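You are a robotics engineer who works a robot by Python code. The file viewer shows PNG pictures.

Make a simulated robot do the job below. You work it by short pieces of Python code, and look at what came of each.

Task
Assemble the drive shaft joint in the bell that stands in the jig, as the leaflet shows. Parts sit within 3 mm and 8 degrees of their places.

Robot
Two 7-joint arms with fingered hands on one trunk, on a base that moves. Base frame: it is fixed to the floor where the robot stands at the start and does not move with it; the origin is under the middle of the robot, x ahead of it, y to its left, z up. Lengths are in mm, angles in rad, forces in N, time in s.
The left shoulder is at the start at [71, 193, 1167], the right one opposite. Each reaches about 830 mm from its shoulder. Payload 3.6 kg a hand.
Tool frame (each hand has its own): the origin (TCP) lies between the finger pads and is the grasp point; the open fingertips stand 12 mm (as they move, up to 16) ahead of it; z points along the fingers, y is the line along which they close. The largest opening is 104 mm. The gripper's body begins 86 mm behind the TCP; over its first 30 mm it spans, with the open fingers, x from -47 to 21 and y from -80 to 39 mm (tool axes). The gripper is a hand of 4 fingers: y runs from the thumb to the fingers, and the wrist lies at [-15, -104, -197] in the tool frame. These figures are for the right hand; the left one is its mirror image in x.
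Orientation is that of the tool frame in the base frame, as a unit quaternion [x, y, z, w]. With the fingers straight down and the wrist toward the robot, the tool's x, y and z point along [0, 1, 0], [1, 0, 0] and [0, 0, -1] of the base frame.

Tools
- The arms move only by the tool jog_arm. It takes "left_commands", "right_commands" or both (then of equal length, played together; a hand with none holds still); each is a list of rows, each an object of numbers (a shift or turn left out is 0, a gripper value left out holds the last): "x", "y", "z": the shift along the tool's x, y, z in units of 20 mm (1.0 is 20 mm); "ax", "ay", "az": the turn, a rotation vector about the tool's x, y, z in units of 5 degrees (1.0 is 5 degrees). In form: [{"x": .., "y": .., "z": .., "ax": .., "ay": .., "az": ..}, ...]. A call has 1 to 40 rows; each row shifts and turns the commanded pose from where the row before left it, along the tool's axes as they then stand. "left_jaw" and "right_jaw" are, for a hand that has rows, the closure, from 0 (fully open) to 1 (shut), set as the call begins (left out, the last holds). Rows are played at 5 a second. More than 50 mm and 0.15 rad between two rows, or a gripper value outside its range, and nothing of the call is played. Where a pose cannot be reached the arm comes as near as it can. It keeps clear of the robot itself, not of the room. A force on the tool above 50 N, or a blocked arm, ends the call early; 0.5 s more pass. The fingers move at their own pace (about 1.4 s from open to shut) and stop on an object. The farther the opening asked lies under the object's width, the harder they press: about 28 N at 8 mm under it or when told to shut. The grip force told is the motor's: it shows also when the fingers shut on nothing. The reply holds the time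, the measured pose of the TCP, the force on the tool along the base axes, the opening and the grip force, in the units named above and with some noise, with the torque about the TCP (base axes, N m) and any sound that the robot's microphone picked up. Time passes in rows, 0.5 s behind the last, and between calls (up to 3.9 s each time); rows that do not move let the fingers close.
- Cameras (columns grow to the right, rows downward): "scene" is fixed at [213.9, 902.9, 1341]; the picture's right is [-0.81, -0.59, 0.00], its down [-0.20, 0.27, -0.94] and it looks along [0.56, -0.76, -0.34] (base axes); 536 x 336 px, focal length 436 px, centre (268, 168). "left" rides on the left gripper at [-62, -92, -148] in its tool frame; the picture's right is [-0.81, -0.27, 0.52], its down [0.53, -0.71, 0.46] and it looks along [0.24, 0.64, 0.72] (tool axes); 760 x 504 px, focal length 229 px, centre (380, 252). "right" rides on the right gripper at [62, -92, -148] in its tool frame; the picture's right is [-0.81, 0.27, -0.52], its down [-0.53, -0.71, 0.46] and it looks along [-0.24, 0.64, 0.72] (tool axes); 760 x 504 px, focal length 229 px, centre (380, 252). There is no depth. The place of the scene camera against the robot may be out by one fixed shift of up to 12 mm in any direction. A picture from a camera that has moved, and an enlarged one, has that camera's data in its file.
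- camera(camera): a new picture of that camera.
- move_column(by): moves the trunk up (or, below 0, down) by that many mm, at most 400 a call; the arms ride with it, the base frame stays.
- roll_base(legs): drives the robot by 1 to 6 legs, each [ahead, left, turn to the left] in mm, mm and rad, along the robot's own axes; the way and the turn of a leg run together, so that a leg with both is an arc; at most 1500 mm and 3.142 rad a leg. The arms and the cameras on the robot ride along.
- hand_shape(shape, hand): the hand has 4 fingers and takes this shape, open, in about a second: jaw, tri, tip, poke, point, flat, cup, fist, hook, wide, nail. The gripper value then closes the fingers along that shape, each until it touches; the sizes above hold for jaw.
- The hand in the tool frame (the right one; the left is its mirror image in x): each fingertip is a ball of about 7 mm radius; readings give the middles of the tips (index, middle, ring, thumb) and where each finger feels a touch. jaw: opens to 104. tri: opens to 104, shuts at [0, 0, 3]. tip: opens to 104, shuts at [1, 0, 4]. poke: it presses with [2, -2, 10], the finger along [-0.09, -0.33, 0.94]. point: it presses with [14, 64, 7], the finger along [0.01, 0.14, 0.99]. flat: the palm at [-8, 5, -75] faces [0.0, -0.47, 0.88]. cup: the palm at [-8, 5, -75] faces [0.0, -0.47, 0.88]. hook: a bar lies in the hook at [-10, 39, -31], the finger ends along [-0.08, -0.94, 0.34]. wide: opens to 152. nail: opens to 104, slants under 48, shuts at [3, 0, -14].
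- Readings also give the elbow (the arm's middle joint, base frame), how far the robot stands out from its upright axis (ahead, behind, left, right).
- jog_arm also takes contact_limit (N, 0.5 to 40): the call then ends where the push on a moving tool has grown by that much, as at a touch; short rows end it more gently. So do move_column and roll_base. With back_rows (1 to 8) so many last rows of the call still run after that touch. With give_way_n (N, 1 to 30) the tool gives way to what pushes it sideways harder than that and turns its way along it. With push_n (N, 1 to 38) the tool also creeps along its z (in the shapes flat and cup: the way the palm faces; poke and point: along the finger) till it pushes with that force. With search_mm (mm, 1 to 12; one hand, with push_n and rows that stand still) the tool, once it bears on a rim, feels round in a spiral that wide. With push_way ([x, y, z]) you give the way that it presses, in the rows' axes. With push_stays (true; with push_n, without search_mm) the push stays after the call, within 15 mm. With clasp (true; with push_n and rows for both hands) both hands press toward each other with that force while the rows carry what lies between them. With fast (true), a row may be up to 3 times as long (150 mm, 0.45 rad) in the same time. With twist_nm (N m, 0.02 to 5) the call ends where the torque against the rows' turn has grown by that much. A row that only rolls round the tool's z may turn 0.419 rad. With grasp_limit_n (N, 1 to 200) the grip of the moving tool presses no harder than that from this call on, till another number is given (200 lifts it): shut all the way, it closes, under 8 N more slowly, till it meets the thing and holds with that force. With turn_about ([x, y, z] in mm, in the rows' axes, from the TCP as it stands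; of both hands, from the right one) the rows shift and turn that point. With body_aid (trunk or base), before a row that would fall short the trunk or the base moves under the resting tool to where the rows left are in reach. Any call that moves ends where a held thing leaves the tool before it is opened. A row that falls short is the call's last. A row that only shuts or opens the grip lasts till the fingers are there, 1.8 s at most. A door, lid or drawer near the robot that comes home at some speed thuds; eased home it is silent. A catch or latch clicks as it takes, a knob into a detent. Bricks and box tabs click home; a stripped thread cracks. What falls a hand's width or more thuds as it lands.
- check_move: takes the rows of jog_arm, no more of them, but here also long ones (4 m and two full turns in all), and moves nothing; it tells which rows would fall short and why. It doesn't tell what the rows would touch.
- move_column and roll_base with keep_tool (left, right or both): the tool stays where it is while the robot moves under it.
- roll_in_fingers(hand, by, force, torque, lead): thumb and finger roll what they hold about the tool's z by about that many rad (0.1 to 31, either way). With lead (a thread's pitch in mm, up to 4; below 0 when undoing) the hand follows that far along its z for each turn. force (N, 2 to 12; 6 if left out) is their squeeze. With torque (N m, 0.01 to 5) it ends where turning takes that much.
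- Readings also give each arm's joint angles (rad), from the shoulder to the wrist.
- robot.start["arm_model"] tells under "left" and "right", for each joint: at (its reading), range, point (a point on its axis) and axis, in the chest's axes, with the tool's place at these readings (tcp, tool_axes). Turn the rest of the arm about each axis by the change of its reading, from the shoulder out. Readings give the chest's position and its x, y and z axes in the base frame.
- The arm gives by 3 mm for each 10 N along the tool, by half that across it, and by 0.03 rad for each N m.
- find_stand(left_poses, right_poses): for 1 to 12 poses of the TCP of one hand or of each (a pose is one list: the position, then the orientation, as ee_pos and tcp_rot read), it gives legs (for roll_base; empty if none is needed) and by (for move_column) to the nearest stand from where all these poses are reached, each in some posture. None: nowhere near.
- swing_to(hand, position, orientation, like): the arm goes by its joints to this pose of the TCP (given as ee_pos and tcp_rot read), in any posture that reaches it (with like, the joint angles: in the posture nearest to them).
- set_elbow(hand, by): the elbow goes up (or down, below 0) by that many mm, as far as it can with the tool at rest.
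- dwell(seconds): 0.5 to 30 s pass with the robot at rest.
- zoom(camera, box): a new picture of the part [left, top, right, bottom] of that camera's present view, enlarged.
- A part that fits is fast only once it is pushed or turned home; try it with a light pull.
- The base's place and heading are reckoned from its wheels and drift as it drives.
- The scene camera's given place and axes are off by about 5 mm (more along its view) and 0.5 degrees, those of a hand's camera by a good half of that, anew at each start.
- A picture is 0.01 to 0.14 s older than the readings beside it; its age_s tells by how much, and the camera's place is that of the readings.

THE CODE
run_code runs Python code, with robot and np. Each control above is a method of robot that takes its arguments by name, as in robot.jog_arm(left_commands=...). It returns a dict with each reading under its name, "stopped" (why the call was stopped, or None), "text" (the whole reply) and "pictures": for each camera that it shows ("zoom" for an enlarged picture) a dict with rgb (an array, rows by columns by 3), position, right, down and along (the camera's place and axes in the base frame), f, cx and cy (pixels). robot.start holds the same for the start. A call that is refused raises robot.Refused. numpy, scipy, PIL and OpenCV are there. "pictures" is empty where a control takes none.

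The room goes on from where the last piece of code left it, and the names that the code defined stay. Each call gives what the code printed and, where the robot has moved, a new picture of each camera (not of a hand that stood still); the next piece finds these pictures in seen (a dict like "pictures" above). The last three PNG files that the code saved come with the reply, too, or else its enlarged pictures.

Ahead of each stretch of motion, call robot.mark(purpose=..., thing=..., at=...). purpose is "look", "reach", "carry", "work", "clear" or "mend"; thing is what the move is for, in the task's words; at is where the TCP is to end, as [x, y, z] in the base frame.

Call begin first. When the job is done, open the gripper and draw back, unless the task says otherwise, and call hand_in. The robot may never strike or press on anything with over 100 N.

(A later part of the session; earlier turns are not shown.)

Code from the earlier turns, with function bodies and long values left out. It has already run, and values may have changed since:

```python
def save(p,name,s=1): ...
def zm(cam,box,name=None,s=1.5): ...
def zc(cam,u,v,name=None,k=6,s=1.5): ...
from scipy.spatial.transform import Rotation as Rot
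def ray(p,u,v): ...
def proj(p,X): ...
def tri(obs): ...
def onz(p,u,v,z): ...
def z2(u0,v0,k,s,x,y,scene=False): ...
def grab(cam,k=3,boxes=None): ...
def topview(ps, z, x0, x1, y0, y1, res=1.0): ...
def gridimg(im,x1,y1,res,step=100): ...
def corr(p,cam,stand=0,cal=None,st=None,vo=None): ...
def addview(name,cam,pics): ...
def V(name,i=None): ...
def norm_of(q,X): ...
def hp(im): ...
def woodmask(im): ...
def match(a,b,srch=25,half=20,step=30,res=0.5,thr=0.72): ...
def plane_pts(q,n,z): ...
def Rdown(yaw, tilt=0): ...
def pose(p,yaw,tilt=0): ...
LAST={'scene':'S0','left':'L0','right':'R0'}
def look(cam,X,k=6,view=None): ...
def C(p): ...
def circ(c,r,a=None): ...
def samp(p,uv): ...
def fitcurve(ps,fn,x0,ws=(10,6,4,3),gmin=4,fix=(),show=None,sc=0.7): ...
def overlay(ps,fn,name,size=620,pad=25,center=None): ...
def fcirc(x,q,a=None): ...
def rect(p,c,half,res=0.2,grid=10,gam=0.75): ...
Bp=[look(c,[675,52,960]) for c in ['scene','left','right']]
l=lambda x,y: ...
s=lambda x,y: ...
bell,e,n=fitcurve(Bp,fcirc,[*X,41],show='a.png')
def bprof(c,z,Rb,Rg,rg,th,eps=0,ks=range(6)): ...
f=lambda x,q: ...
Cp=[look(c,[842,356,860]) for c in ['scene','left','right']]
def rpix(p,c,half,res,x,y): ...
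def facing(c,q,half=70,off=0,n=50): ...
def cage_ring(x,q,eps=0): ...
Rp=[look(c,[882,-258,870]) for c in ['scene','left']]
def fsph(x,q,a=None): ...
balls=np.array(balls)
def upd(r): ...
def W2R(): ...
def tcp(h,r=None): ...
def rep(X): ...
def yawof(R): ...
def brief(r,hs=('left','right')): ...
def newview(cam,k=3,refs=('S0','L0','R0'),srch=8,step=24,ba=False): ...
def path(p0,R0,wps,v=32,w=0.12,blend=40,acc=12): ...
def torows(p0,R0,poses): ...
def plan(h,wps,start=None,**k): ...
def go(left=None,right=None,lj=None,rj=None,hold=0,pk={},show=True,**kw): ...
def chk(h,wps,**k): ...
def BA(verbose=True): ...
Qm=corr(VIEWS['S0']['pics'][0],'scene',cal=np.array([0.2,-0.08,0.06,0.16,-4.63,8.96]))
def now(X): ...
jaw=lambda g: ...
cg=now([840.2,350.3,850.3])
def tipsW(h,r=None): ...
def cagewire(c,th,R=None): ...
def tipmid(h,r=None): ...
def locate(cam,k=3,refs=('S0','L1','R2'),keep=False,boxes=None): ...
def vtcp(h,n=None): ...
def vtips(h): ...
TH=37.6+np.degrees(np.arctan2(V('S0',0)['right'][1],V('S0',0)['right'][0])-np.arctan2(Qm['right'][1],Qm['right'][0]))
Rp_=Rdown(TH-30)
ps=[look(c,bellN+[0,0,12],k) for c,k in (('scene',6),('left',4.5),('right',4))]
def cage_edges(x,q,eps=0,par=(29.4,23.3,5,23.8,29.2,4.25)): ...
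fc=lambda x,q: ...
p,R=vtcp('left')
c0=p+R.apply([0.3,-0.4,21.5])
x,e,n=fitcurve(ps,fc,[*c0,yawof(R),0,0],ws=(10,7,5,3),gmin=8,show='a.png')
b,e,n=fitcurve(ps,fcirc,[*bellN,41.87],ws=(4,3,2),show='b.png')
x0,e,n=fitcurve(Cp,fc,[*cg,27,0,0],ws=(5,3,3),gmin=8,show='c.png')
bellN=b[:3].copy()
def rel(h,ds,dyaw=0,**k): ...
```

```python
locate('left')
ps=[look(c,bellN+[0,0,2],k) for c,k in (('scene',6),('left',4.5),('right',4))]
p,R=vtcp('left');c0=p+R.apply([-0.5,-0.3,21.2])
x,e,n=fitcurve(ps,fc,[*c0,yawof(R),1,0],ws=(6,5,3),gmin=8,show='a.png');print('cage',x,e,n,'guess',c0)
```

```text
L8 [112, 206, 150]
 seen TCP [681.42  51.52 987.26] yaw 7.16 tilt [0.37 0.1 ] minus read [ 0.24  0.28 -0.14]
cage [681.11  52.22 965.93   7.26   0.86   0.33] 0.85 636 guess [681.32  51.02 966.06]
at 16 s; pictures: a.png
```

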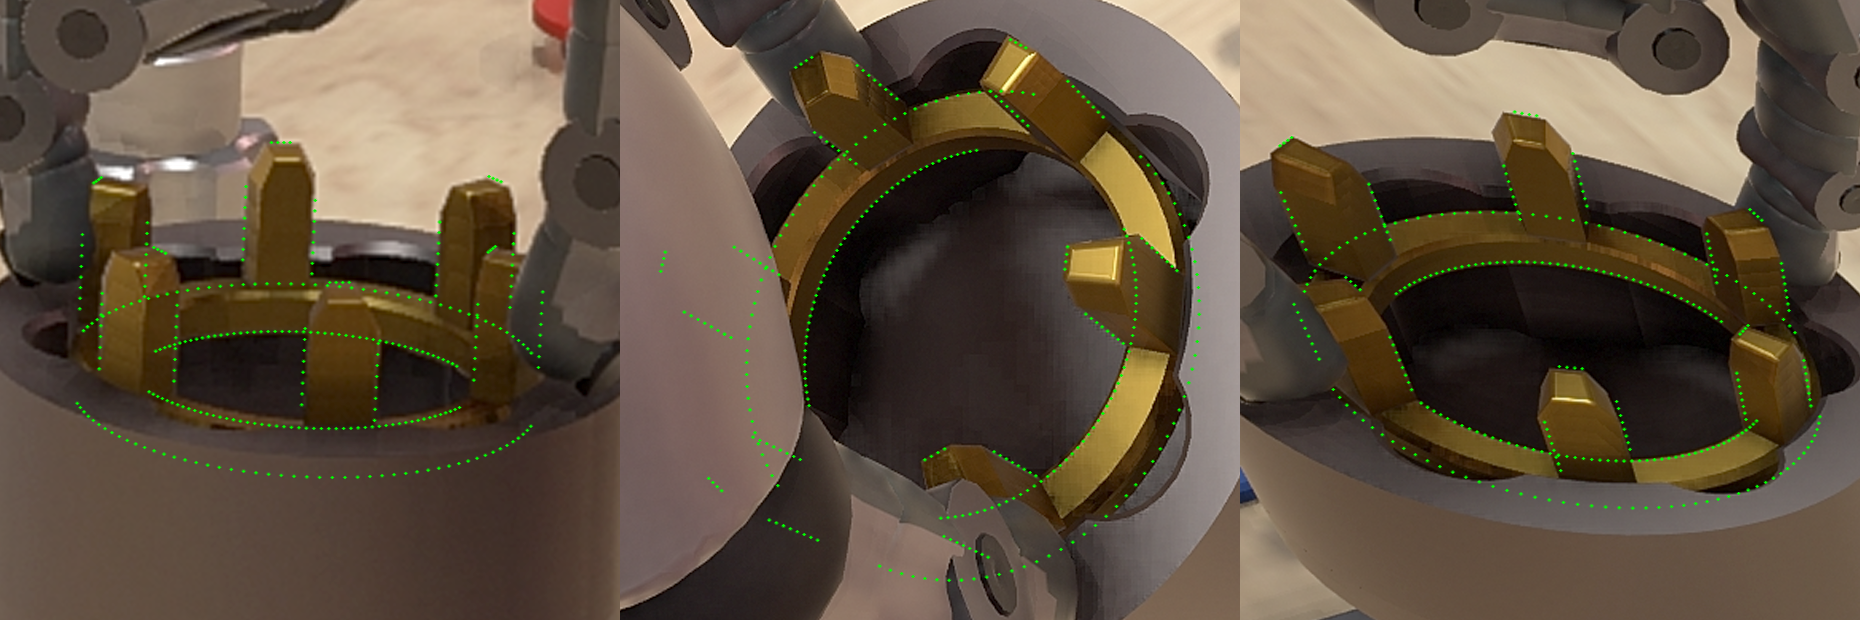

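```python
robot.mark(purpose='clear',thing='cage',at=rep(tcp('left')[0]))
r=go(left=[{'x':0}],lj=jaw(66))
locate('left')
ps=[look(c,bellN+[0,0,-10],k) for c,k in (('scene',6),('left',4.5),('right',4))]
x,e,n=fitcurve(ps[1:],fc,[*(bellN-[0,0,30]),7.5,0,0],ws=(8,5,3),gmin=6,show='a.png');print('cage',x,e,n)
save(ps[1],'b.png',1.5)
```

```text
rows 1
left t 17.8 [681.18  51.24 987.  ] yaw 7.24 z-axis [0.2 0.1] F [-0.2, -0.2, 0.5] gap 67.1 grip 0.1
   tips [[0.0, 41.1, 4.1], [8.9, -3.6, -48.4], [25.0, -6.3, -56.1], [0.5, -42.8, 2.4]] q [-0.81, 2.564, 1.419, 2.34, 1.098, -1.621, 1.895] elbow [594.1, 336.1, 1222.7]
   | left_mean force: [-0.03, 0.14, 0.42]
   | right_mean force: [0.15, -0.02, -0.2]
   | left joints allow a turn about the tool's z of: [2.443, 0.0]
L9 [107, 203, 151]
 seen TCP [681.41  51.48 986.82] yaw 7.24 tilt [0.18 0.09] minus read [ 0.23  0.23 -0.18]
cage [681.05  53.3  944.59   7.75   0.85   0.51] 0.82 222
at 18 s; pictures: scene, left, a.png, b.png
```

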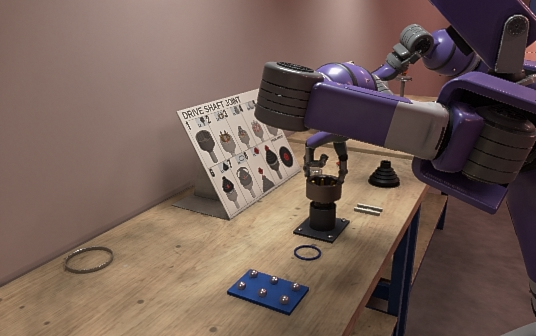

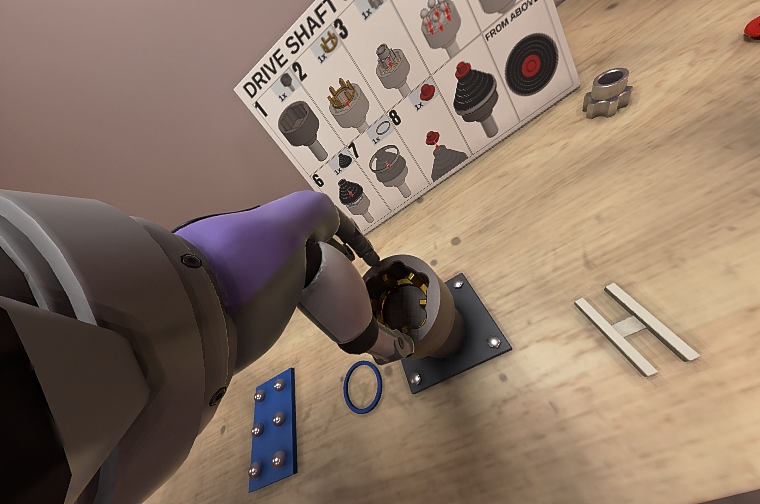

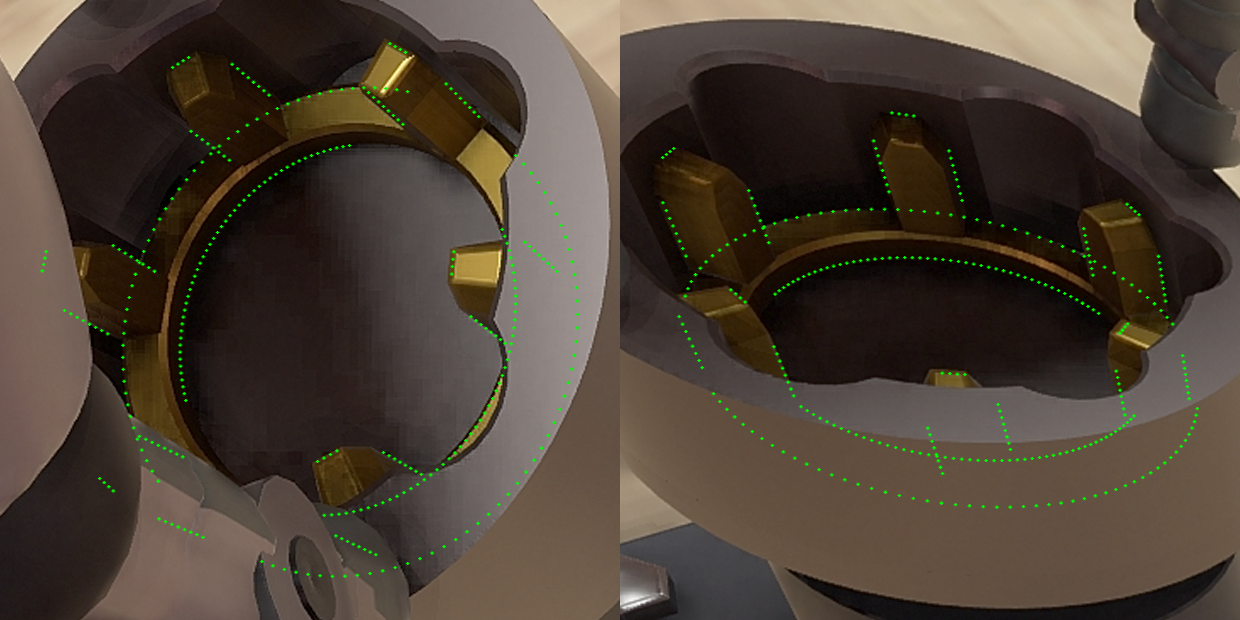

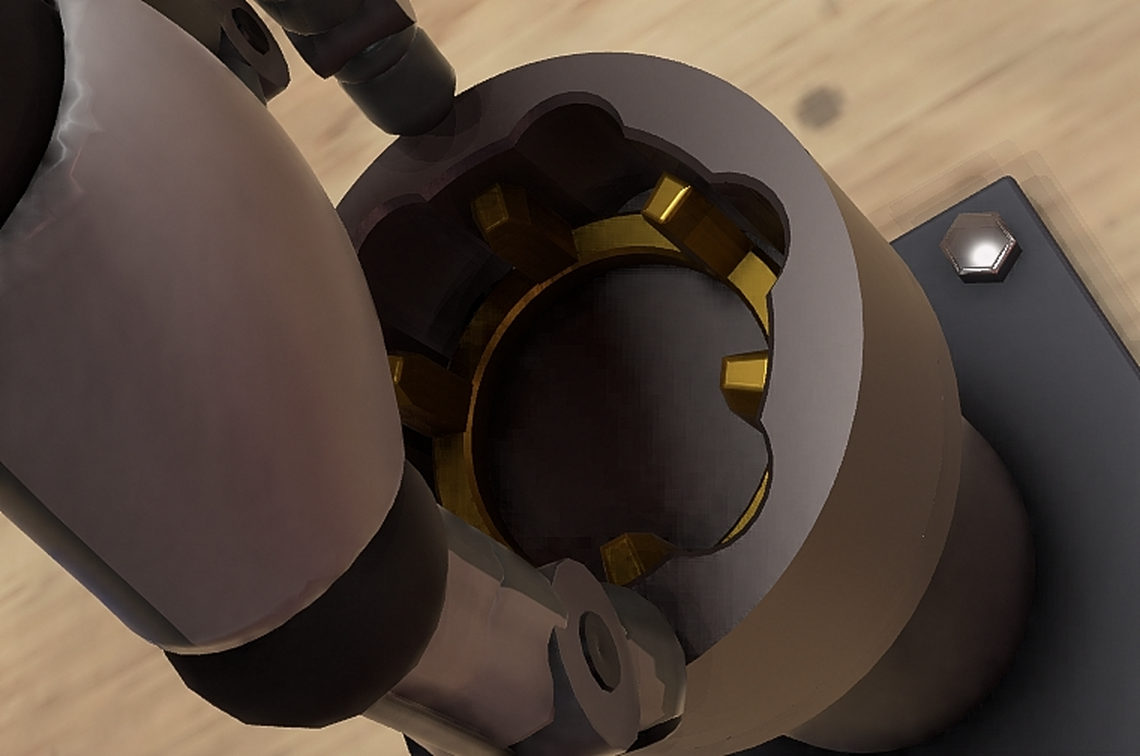

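```python
rc=now([878.44,-255.35,850.3]);print(rc)
Rp2=[look(c,rc+[0,0,20],6) for c in ('left','right')]
save(np.concatenate([np.concatenate([rect(p,rc+[0,0,z],36,0.12) for p in Rp2+[Rp[1]]],1) for z in (22,40)],0),'a.png')
```

```text
[ 879.63 -253.78  849.83]
at 18 s; pictures: a.png
```

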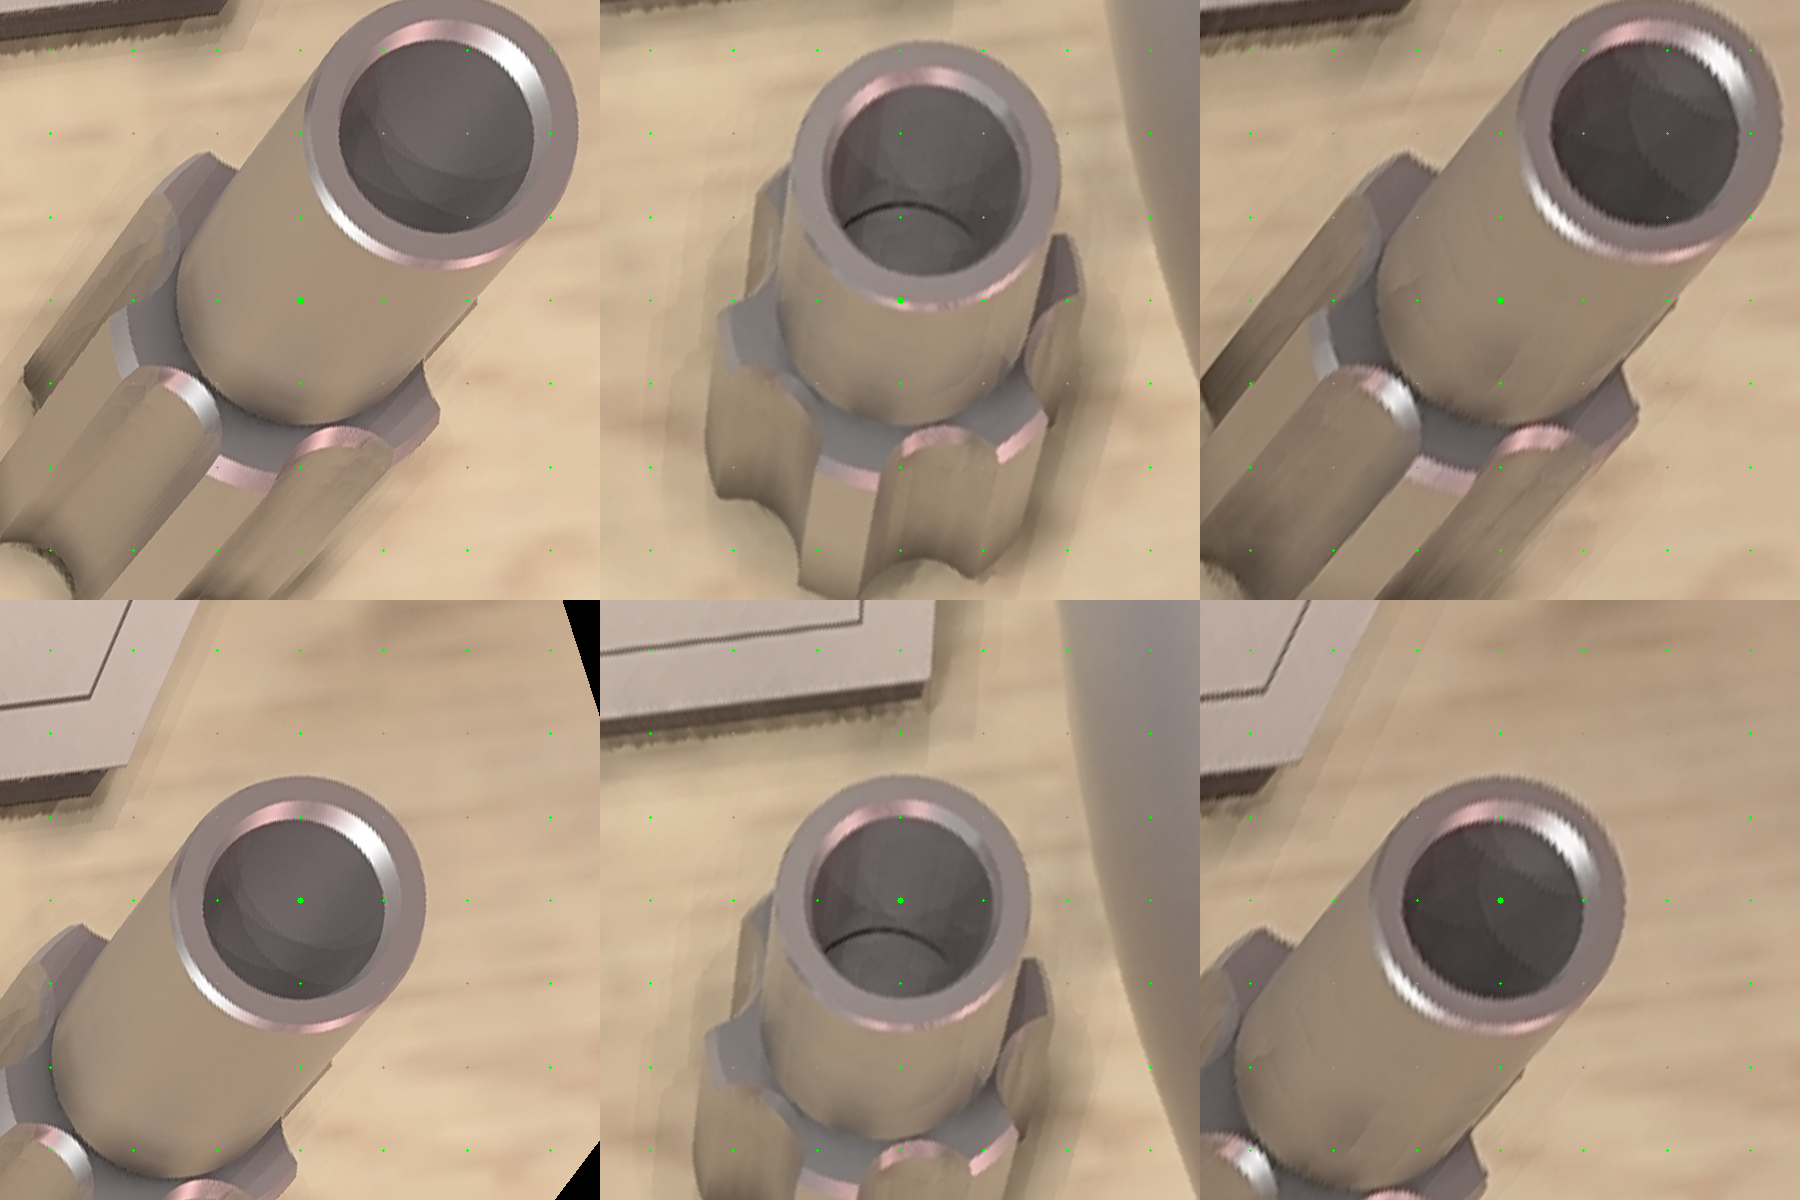

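```python
ballsN=np.array([now([*bb_[:2],863.8]) for bb_ in balls]);print(ballsN)
def camat(h,p,R):
    p0,R0=vtcp(h);q=V(LAST[h],0);D=(R*R0.inv())
    return dict(position=np.array(p)+D.apply(q['position']-p0),right=D.apply(q['right']),down=D.apply(q['down']),along=D.apply(q['along']),f=228.8,cx=380,cy=252)
for yw in (0,-20,-35):
    for z in (950,1000):
        print(yw,z,proj(camat('left',[*ballsN[0][:2],z],Rdown(yw)),np.array([bellN,bellN+[0,0,50],bellN+[0,-42,0]])).ravel())
p,R=tcp('left')
def pocket(k,z,rad=26.2):
    a=np.radians(TH+60*k);return np.array([bellN[0]+rad*np.cos(a),bellN[1]+rad*np.sin(a),z])
for k,yw in ((0,-52.5),(3,-52.5),(1,7.5),(4,7.5),(2,-112.5),(5,-112.5)):
    print(k,yw,end=' ');chk('left',[(p+[0,0,40],R),([680,320,1000],Rdown(-30)),([*ballsN[5][:2],868],None),([650,280,1000],None),(pocket(k,1030),Rdown(yw)),(pocket(k,986),None)])
chk('right',[(rc+[0,0,80],Rdown(0)),(rc+[0,0,38],None),(rc+[0,0,90],None),(bellN+[40,-90,70],Rdown(20)),(bellN+[0,0,60],Rdown(24.5)),(bellN+[0,0,8],None)])
```

```text
[[680.76 321.81 863.32]
 [636.08 316.03 863.32]
 [591.79 309.75 863.32]
 [674.95 365.79 863.32]
 [630.41 359.98 863.32]
 [585.46 354.42 863.32]]
0 950 [ 864.28  -30.71 1048.37 -277.   1008.6  -121.54]
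0 1000 [778.73  83.74 864.28 -30.71 874.16  28.69]
-20 950 [ 620.32   -0.07  641.93 -113.46  660.46  -44.81]
-20 1000 [606.57  72.09 620.32  -0.07 639.37  35.64]
-35 950 [518.08  28.38 512.58 -47.73 535.88  -1.53]
-35 1000 [521.96  82.25 518.08  28.38 537.13  55.07]
0 -52.5 every row is in reach
left fingertips at the last pose, as now bent (base frame): [[728.0, 33.0, 982.0], [708.0, 75.0, 1034.0], [719.0, 87.0, 1042.0], [677.0, 99.0, 983.0]]
3 -52.5 every row is in reach
left fingertips at the last pose, as now bent (base frame): [[686.0, 2.0, 982.0], [666.0, 43.0, 1034.0], [677.0, 55.0, 1042.0], [636.0, 67.0, 983.0]]
1 7.5 every row is in reach
left fingertips at the last pose, as now bent (base frame): [[719.0, 81.0, 981.0], [674.0, 84.0, 1033.0], [668.0, 100.0, 1041.0], [637.0, 70.0, 982.0]]
4 7.5 left hand would fall short: row 7 (row 7: joint 2 at its end (1 is at the shoulder); short by 24.0 mm and 0.052 rad; another posture of the arm reaches the last pose; with body_aid the robot looks for a place from which the rows are in reach)
left fingertips at the last pose, as now bent (base frame): [[726.0, 30.0, 982.0], [680.0, 33.0, 1034.0], [675.0, 48.0, 1042.0], [644.0, 19.0, 983.0]]
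2 -112.5 every row is in reach
left fingertips at the last pose, as now bent (base frame): [[642.0, 22.0, 982.0], [668.0, 60.0, 1033.0], [684.0, 57.0, 1041.0], [674.0, 99.0, 982.0]]
5 -112.5 every row is in reach
left fingertips at the last pose, as now bent (base frame): [[691.0, 2.0, 982.0], [716.0, 40.0, 1034.0], [732.0, 37.0, 1042.0], [722.0, 79.0, 982.0]]
right hand would fall short: row 5, 6 (row 5: the arm would meet the other arm; short by 45.0 mm and 0.052 rad; the last pose is in reach with the trunk moved by 100.0 mm; with body_aid the robot looks for a place from which the rows are in reach)
right fingertips at the last pose, as now bent (base frame): [[733.0, 79.0, 981.0], [741.0, 64.0, 980.0], [748.0, 48.0, 984.0], [629.0, 25.0, 982.0]]
at 18 s; pictures: scene
```

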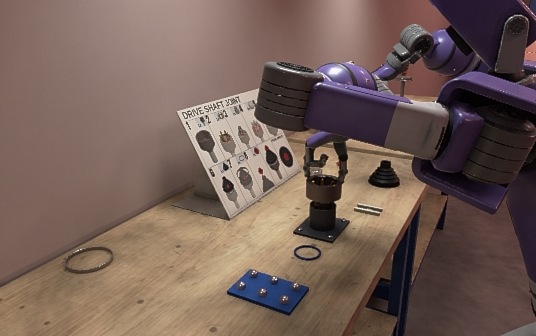

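```python
robot.mark(purpose='reach',thing='inner race',at=rep(rc+[0,0,37]))
r=upd(robot.hand_shape(shape='tri',hand='right'));brief(r,['right'])
p,R=tcp('left')
r=go(left=[(p+[0,0,55],R),([*ballsN[0][:2],1010],Rdown(-30))],right=[(rc+[-15,0,125],Rdown(0)),(rc+[0,0,78],None)],lj=jaw(62),rj=jaw(48),pk=dict(v=30,acc=10,blend=30),hold=1)
```

```text
right t 18.7 [ 699.72 -230.42 1077.9 ] yaw 20.22 z-axis [0. 0.] F [0.4, 0.2, 1.0] gap 102.0 grip 0.1
   tips [[8.5, 57.7, 2.4], [-9.0, 58.8, 3.9], [-24.9, -6.4, -51.5], [-0.1, -60.1, 1.9]] q [2.231, 1.314, -1.299, 2.218, -1.634, 1.337, -2.553] elbow [425.6, -491.0, 1184.5]
rows 15
left t 22.0 [ 679.36  322.74 1007.7 ] yaw -29.63 z-axis [-0.2 -0.6] F [-0.8, -1.4, 0.6] gap 61.9 grip 0.0
   tips [[-0.5, 37.9, 3.8], [9.7, -3.7, -46.9], [25.0, -7.3, -54.6], [-0.3, -38.9, 3.0]] q [-0.78, 1.517, 1.424, 2.14, 1.644, -1.056, 0.007] elbow [338.0, 501.4, 1165.8]
right t 22.0 [ 879.46 -254.38  930.5 ] yaw -0.21 z-axis [-0.1  0.1] F [0.3, 0.6, 0.5] gap 47.2 grip 0.0
   tips [[9.5, 31.3, 4.1], [-9.2, 31.1, 5.0], [-24.4, -7.2, -54.9], [-0.2, -31.9, 2.9]] q [1.922, 0.925, -1.484, 1.592, -2.098, 1.054, -2.351] elbow [531.2, -426.4, 1136.9]
   | left joints allow a turn about the tool's z of: [3.142, -2.618]
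   | right joints allow a turn about the tool's z of: [2.094, -0.349]
at 22 s; pictures: scene, right, left
```

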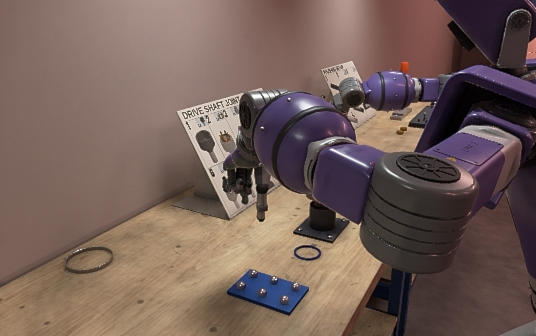

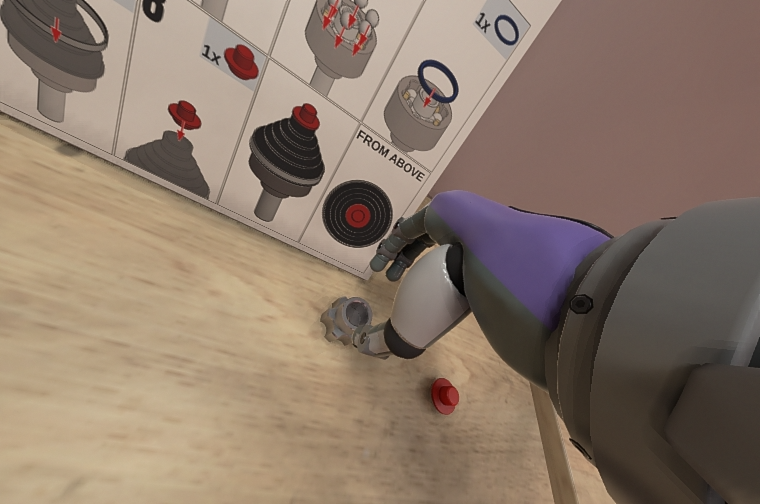

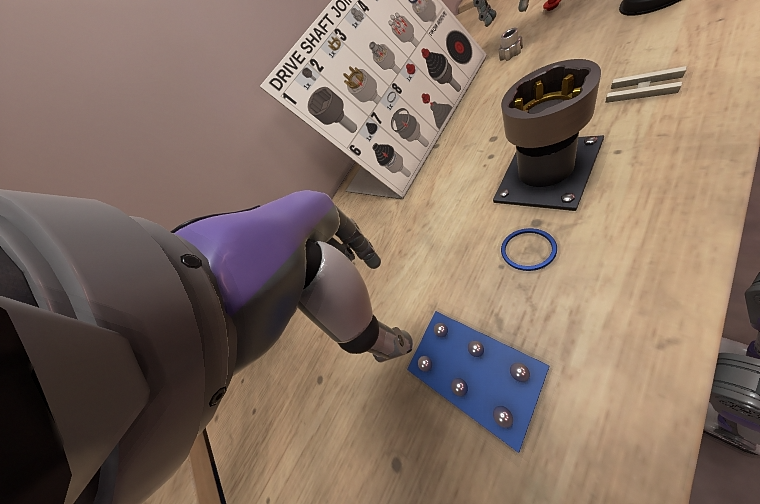

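```python
locate('left');locate('right',refs=('S0','L1','R4'))
BA(2)
def refit_bell():
    b,e,n=fitcurve(Bp,fcirc,[*now(bell),41.9],ws=(4,3,2));print('bell',b,e,n);return b[:3].copy()
bellN=refit_bell();rc=now([878.44,-255.35,850.3]);print(rc,vtcp('right')[0]-tcp('right')[0])
tw=vtips('right')
ps=[look(c,rc+[0,0,50],k) for c,k in (('left',6),('right',4))]
overlay(ps,lambda q:[np.concatenate([fsph([*tw[i],7],q)[0] for i in (0,1,3)]),circ(rc+[0,0,40],15.3),circ(rc,22)],'a.png',800)
```

```text
L10 [342, 273, 255]
 seen TCP [ 677.28  321.76 1008.73] yaw -29.61 tilt [-0.14 -0.68] minus read [-2.08 -0.98  1.03]
R11 [42, 55, 82]
 seen TCP [ 879.08 -252.33  931.02] yaw -0.14 tilt [-0.1   0.06] minus read [-0.38  2.05  0.52]
z 848.9 +- 1.65 scale 1.0006
scene [ 0.2   0.19  0.16 -5.84 -4.07 10.79] +- [0.   0.05 0.02 0.73 1.56 0.78]
left [ 0.16  0.02  0.19 -0.78  1.1  -0.83] +- [0.03 0.03 0.03 0.9  0.8  1.23]
right [-0.21  0.26  0.3  -0.76 -2.72  4.56] +- [0.03 0.03 0.04 0.92 0.82 1.26]
{1: array([-2.14,  0.96,  0.11])}
{('L10', 'S0'): (40, 0.04), ('L10', 'L1'): (40, 0.05), ('L10', 'R2'): (40, 0.07), ('R11', 'S0'): (40, 0.09), ('R11', 'L1'): (40, 0.06), ('R11', 'R4'): (40, 0.09)}
L0 [-0.04  0.08  0.03  0.18  0.27 -0.14]
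R0 [-0.05  0.02 -0.01 -0.01 -0.19  0.28]
L1 [ 0.02  0.01  0.01 -1.04 -0.66  0.22]
R2 [ 0.07  0.03  0.04  0.62 -0.42  0.53]
L3 [-0.02 -0.1  -0.04  0.5  -0.63  0.51]
R4 [-0.03 -0.01  0.02 -0.05  0.46 -0.29]
L5 [ 0.06  0.04  0.05 -0.01  0.95 -0.37]
L6 [ 0.07 -0.05 -0.01  0.12  0.31  0.4 ]
R7 [-0.03 -0.01  0.02 -0.07  0.43 -0.2 ]
L8 [-0.04  0.02  0.01 -0.03  0.11  0.22]
L9 [-0.06  0.02  0.01 -0.01  0.08  0.26]
L10 [ 0.02 -0.02 -0.05  0.27 -0.41 -1.12]
R11 [ 0.03 -0.02 -0.05 -0.51 -0.33 -0.28]
bell [680.93  50.13 973.81  41.96] 0.01 354
[ 878.75 -257.03  848.86] [-0.02  0.73  0.1 ]
at 22 s; pictures: a.png
```

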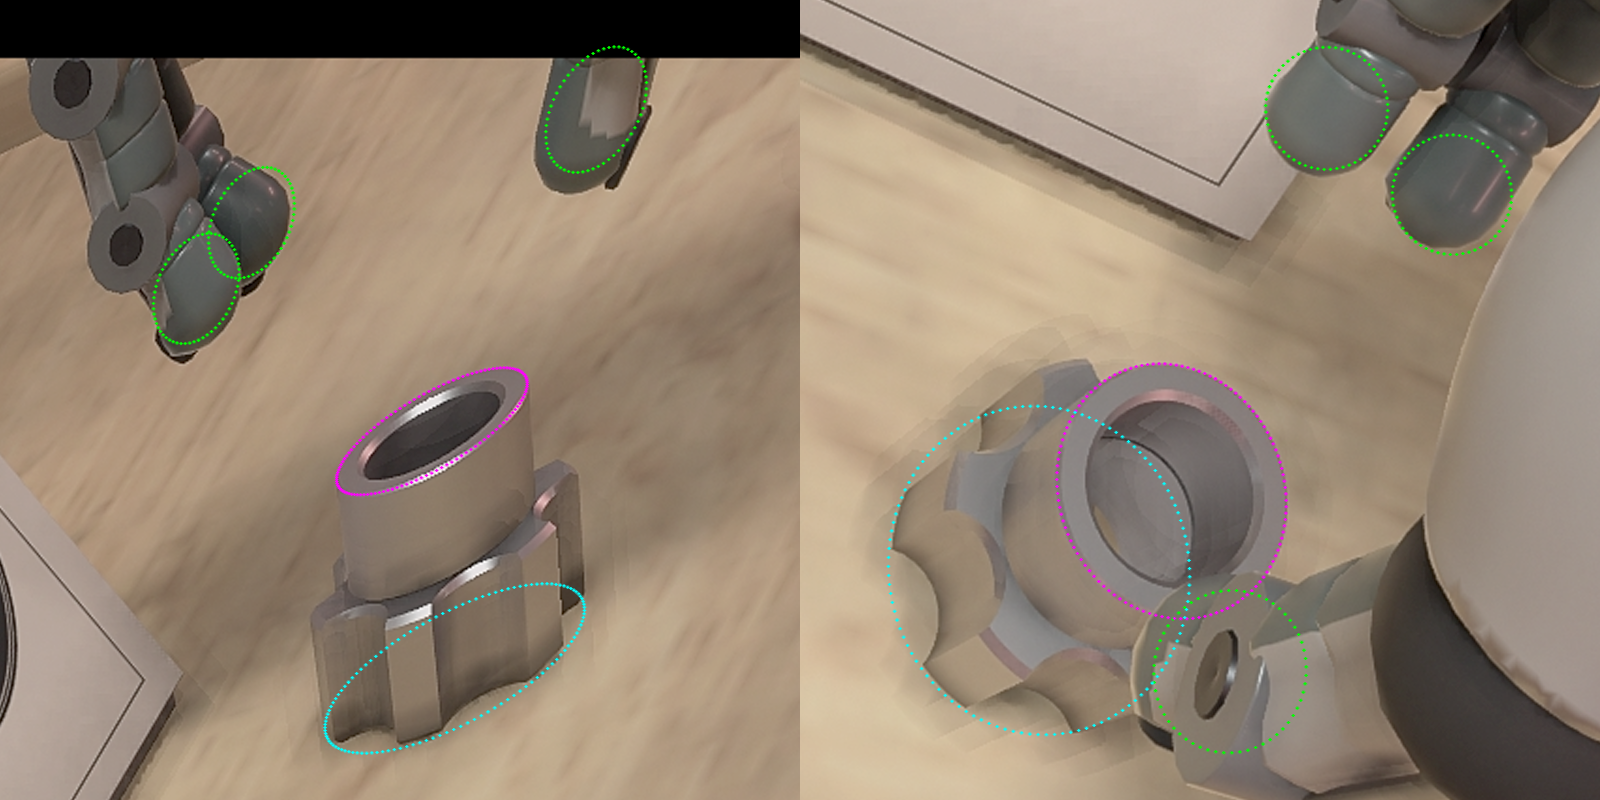

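```python
Rg=Rdown(0);tgt=rc+[0,0,39]-Rg.apply([0,0.7,0])
pv,Rv=vtcp('right');p,R=tcp('right');d=tgt-pv;print(d)
robot.mark(purpose='reach',thing='inner race',at=rep(tgt))
r=go(right=rel('right',[[d[0],d[1],-14],d],-yawof(Rv),v=12,acc=6,blend=8),hold=1)
locate('right',refs=('S0','L1','R4'));print(vtcp('right')[0]-tgt)
```

```text
[ -1.09  -2.31 -42.74]
rows 7
right t 23.4 [ 877.36 -256.95  886.1 ] yaw -0.21 z-axis [-0.1  0.1] F [0.7, 0.9, -0.1] gap 47.2 grip 0.0
   tips [[9.5, 31.3, 4.1], [-9.2, 31.1, 5.0], [-24.4, -7.2, -54.9], [-0.2, -31.9, 2.9]] q [1.841, 0.916, -1.504, 1.566, -2.162, 0.972, -2.321] elbow [530.1, -426.3, 1122.9]
   | right joints allow a turn about the tool's z of: [2.094, -0.349]
R12 [24, 42, 55]
 seen TCP [ 876.84 -256.97  885.87] yaw -0.28 tilt [-0.09  0.16] minus read [-0.52 -0.01 -0.23]
[-1.22  0.06 -2.  ]
at 23 s; pictures: scene, right, 276_zoom.png, 277_zoom.png, 278_zoom.png
```

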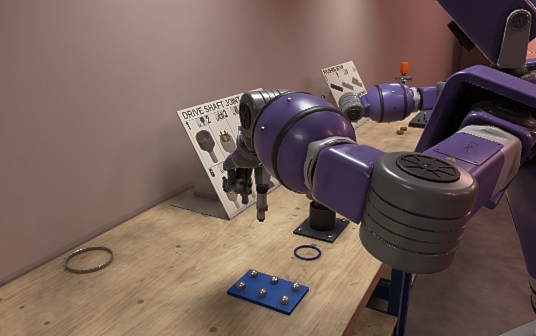

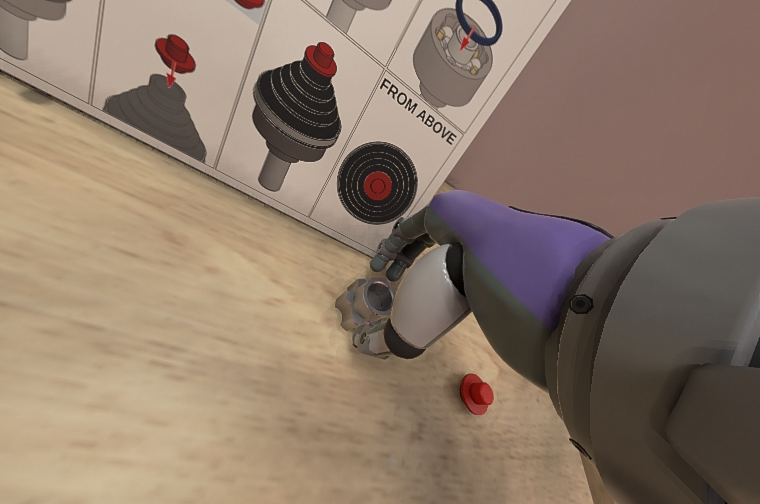

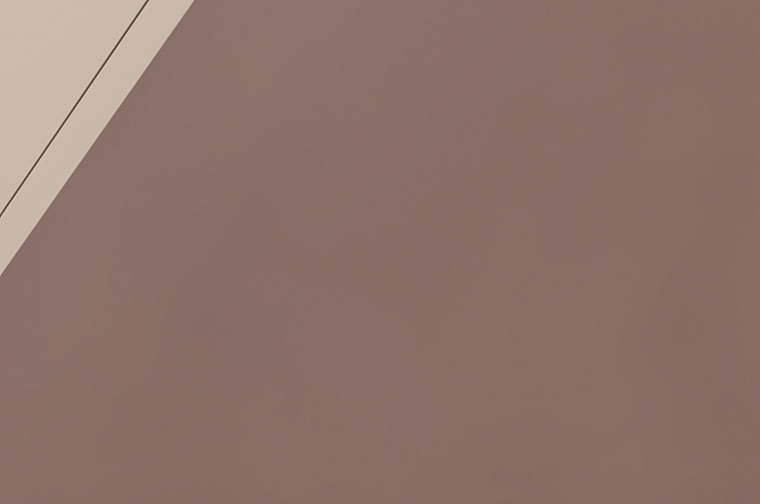

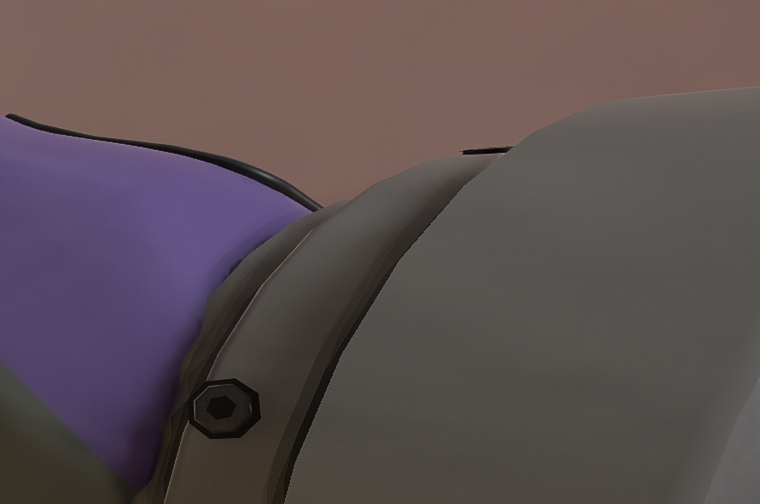

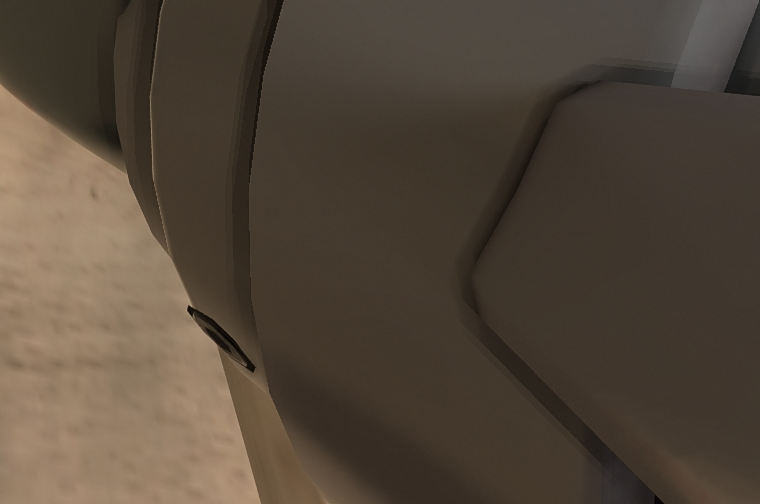

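```python
rows=rel('right',[[1.0,0,1.6]])
r=go(right=rows,rj=1,grasp_limit_n=15,hold=4)
p=look('right',rc+[0,0,30],4);save(p,'a.png')
```

```text
rows 5
right t 24.9 [ 878.26 -256.75  888.1 ] yaw -0.21 z-axis [-0.2  0. ] F [-0.1, 0.2, 1.0] gap 25.1 grip 14.5
   tips [[9.3, 15.7, 4.2], [-9.5, 17.2, 3.3], [-24.6, -7.5, -58.6], [0.9, -21.9, 2.5]] q [1.845, 0.913, -1.503, 1.564, -2.159, 0.977, -2.323] elbow [530.2, -424.5, 1120.1]
   | left_mean force: [0.05, 0.28, 0.25]
   | right_mean force: [0.09, -0.17, 0.2]
   | right_touch: [[6.0, 11.9, 3.7], [-6.9, 13.5, 3.1], -, [0.3, -16.7, 3.1]]
   | right joints allow a turn about the tool's z of: [1.92, -0.349]
at 25 s; pictures: scene, right, a.png
```

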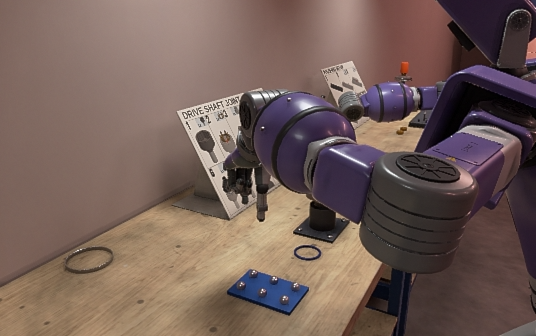

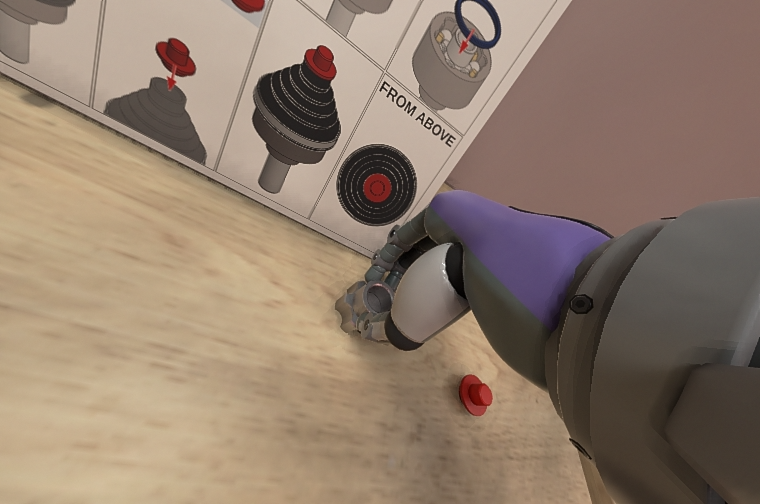

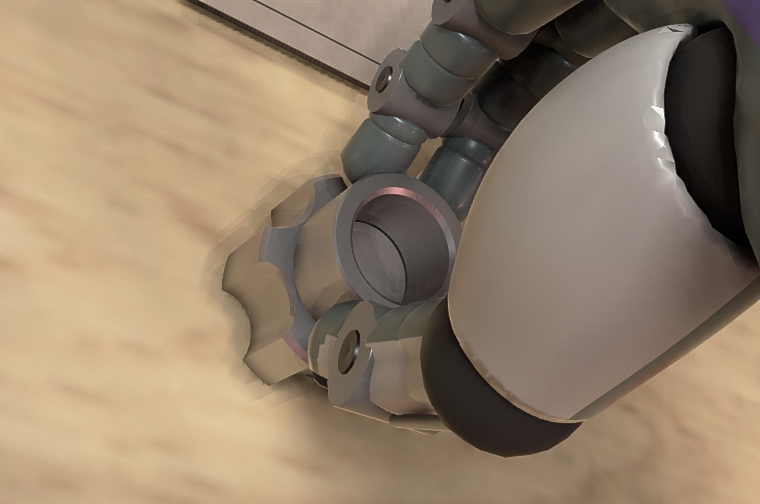

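```python
p,R=tcp('right');Rp_=Rdown(24.4)
wp=[(p+[-10,0,80],R),(bellN+[50,-95,80],Rdown(18)),(bellN+[0,0,80],Rp_),(bellN+[0.7,0.3,48],Rp_)]
t=robot.check_move(right_commands=plan('right',wp,v=28,acc=8,blend=35))['text'];print(t)
if t.startswith('every row'):
    robot.mark(purpose='carry',thing='inner race',at=rep(bellN+[0,0,9]))
    r=go(right=wp,pk=dict(v=28,acc=8,blend=35),hold=2)
```

```text
every row is in reach
right fingertips at the last pose, as now bent (base frame): [[693.0, 62.0, 1018.0], [702.0, 47.0, 1019.0], [686.0, 22.0, 1079.0], [662.0, 39.0, 1018.0]]
rows 23
right t 29.6 [ 679.17   48.97 1021.6 ] yaw 24.35 z-axis [-0.   0.2] F [-1.1, 0.5, -2.6] gap 23.2 grip 15.1
   tips [[9.3, 15.7, 4.2], [-9.9, 17.6, 4.7], [-25.5, -5.6, -64.9], [0.0, -20.3, 2.5]] q [2.166, 0.424, -1.464, 2.173, -2.044, 1.482, -1.803] elbow [615.4, -294.3, 1193.1]
   | left_mean force: [0.58, 0.03, 0.06]
   | right_mean force: [0.04, 0.11, -2.17]
   | right_touch: [[6.1, 13.0, 4.4], [-6.7, 13.3, 3.3], -, [0.0, -15.8, 3.3]]
   | right joints allow a turn about the tool's z of: [5.411, -0.873]
at 30 s; pictures: scene, right
```

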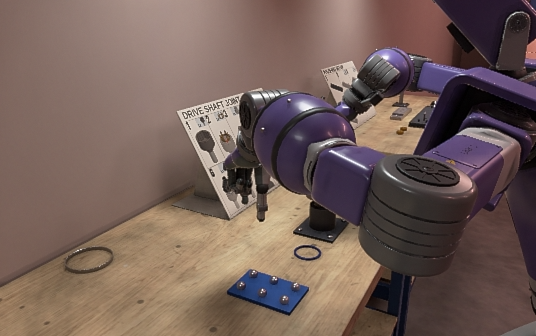

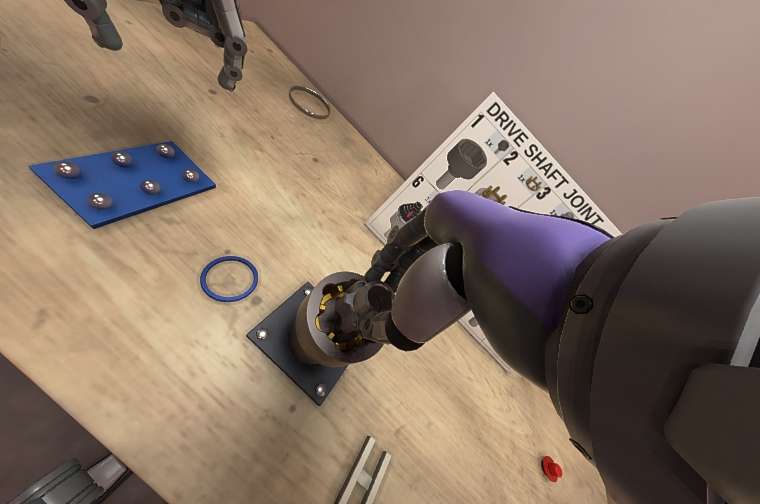

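```python
locate('right');locate('left')
def race_prof(th,z,eps=0,Ro=22.0,Rg=26.2,rg=9.0,ks=range(6)):
    P=[]
    al=np.degrees(np.arccos((Rg**2+rg**2-Ro**2)/(2*Rg*rg)));be=np.degrees(np.arccos((Rg**2+Ro**2-rg**2)/(2*Rg*Ro)))
    for k in ks:
        a=np.radians(th+60*k)
        P.append(circ([Rg*np.cos(a),Rg*np.sin(a),z],rg,a+np.pi+np.radians(np.linspace(-al+6,al-6,10))+eps))
        P.append(circ([0,0,z],Ro,a+np.radians(np.linspace(be+2,58-be,5))+eps))
    return np.concatenate(P),be
def race_edges(x,q,eps=0,Ro=22.0,Rg=26.2,rg=9.0,Rh=15.5):
    c=np.array(x[:3]);R=Rot.from_rotvec(np.radians([x[4],x[5],0]));cam=R.inv().apply(q['position']-c);ql={'position':cam};o=[0,0]
    a0=np.arctan2(cam[1],cam[0]);pb,be=race_prof(x[3],0,eps,Ro,Rg,rg);pb0,_=race_prof(x[3],0,0,Ro,Rg,rg)
    A0=getattr(race_edges,'a0',{}).setdefault(id(q),a0) if False else a0
    ks=sorted(range(6),key=lambda k:-np.cos(np.radians(TH+60*k+15)-a0))[:3] if abs((x[3]-TH+30)%60-30)<10 else sorted(range(6),key=lambda k:-np.cos(np.radians(13+60*k+15)-a0))[:3]
    P=[race_prof(x[3],0,eps,Ro,Rg,rg,ks)[0],circ([0,0,40],Rh-.6,facing(o,ql,80,180)+eps)]
    for k in ks:
        for s in (be,60-be):
            a=np.radians(x[3]+60*k+s);P.append(np.array([Ro*np.cos(a),Ro*np.sin(a),0])+np.array([0,0,1.])*(np.linspace(3,19,10)+eps*20)[:,None])
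    for s in (-1,1):
        a=a0+s*np.arccos(Rh/np.hypot(*cam[:2]));P.append(np.array([Rh*np.cos(a),Rh*np.sin(a),0])+np.array([0,0,1.])*(np.linspace(26,38,8)+eps*20)[:,None])
    return R.apply(np.concatenate(P))+c
fr=lambda x,q:(race_edges(x,q),race_edges(x,q,.01))
frp=lambda x,q:(race_edges(x,q,0,*x[6:]),race_edges(x,q,.01,*x[6:]))
xb,e,n=fitcurve(Rp2+ps,frp,[*rc,13,0,0,22,26.2,9,15.5],ws=(5,3,2),gmin=6,fix=(4,5));print('on bench',xb,e,n)
RPAR=tuple(xb[6:]);fr=lambda x,q:(race_edges(x,q,0,*RPAR),race_edges(x,q,.01,*RPAR))
ps=[look(c,bellN+[0,0,18],k) for c,k in (('left',4.5),('right',4.5))]
p,R=vtcp('right');c0=p+R.apply([0,-0.7,39])
x,e,n=fitcurve(ps,fr,[*c0,xb[3]+24.6,0,0],ws=(10,7,5,3),gmin=5);print('race',x,e,n,'guess',c0)
overlay(ps,lambda q:[fr(x,q)[0],circ(bellN,41.96)],'a.png',900,5)
b,e,n=fitcurve(ps,fcirc,[*bellN,41.96],ws=(4,3,2),fix=(3,));print('bell',b,e,n)
```

```text
R13 [351, 381, 361]
 seen TCP [ 679.55   49.42 1020.97] yaw 24.38 tilt [0.04 0.22] minus read [ 0.38  0.45 -0.63]
L14 [331, 256, 250]
 seen TCP [ 678.3   321.13 1008.43] yaw -29.59 tilt [-0.05 -0.61] minus read [-0.75 -0.44  0.93]
on bench [ 879.04 -257.45  848.83   11.8     0.      0.     22.3    25.41    8.77   15.56] 0.26 588
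race [680.87  48.48 981.77  37.45   0.18  -0.14] 0.75 246 guess [678.94  49.28 981.97]
bell [680.94  50.1  973.82  41.96] 0.04 201
at 30 s; pictures: a.png
```

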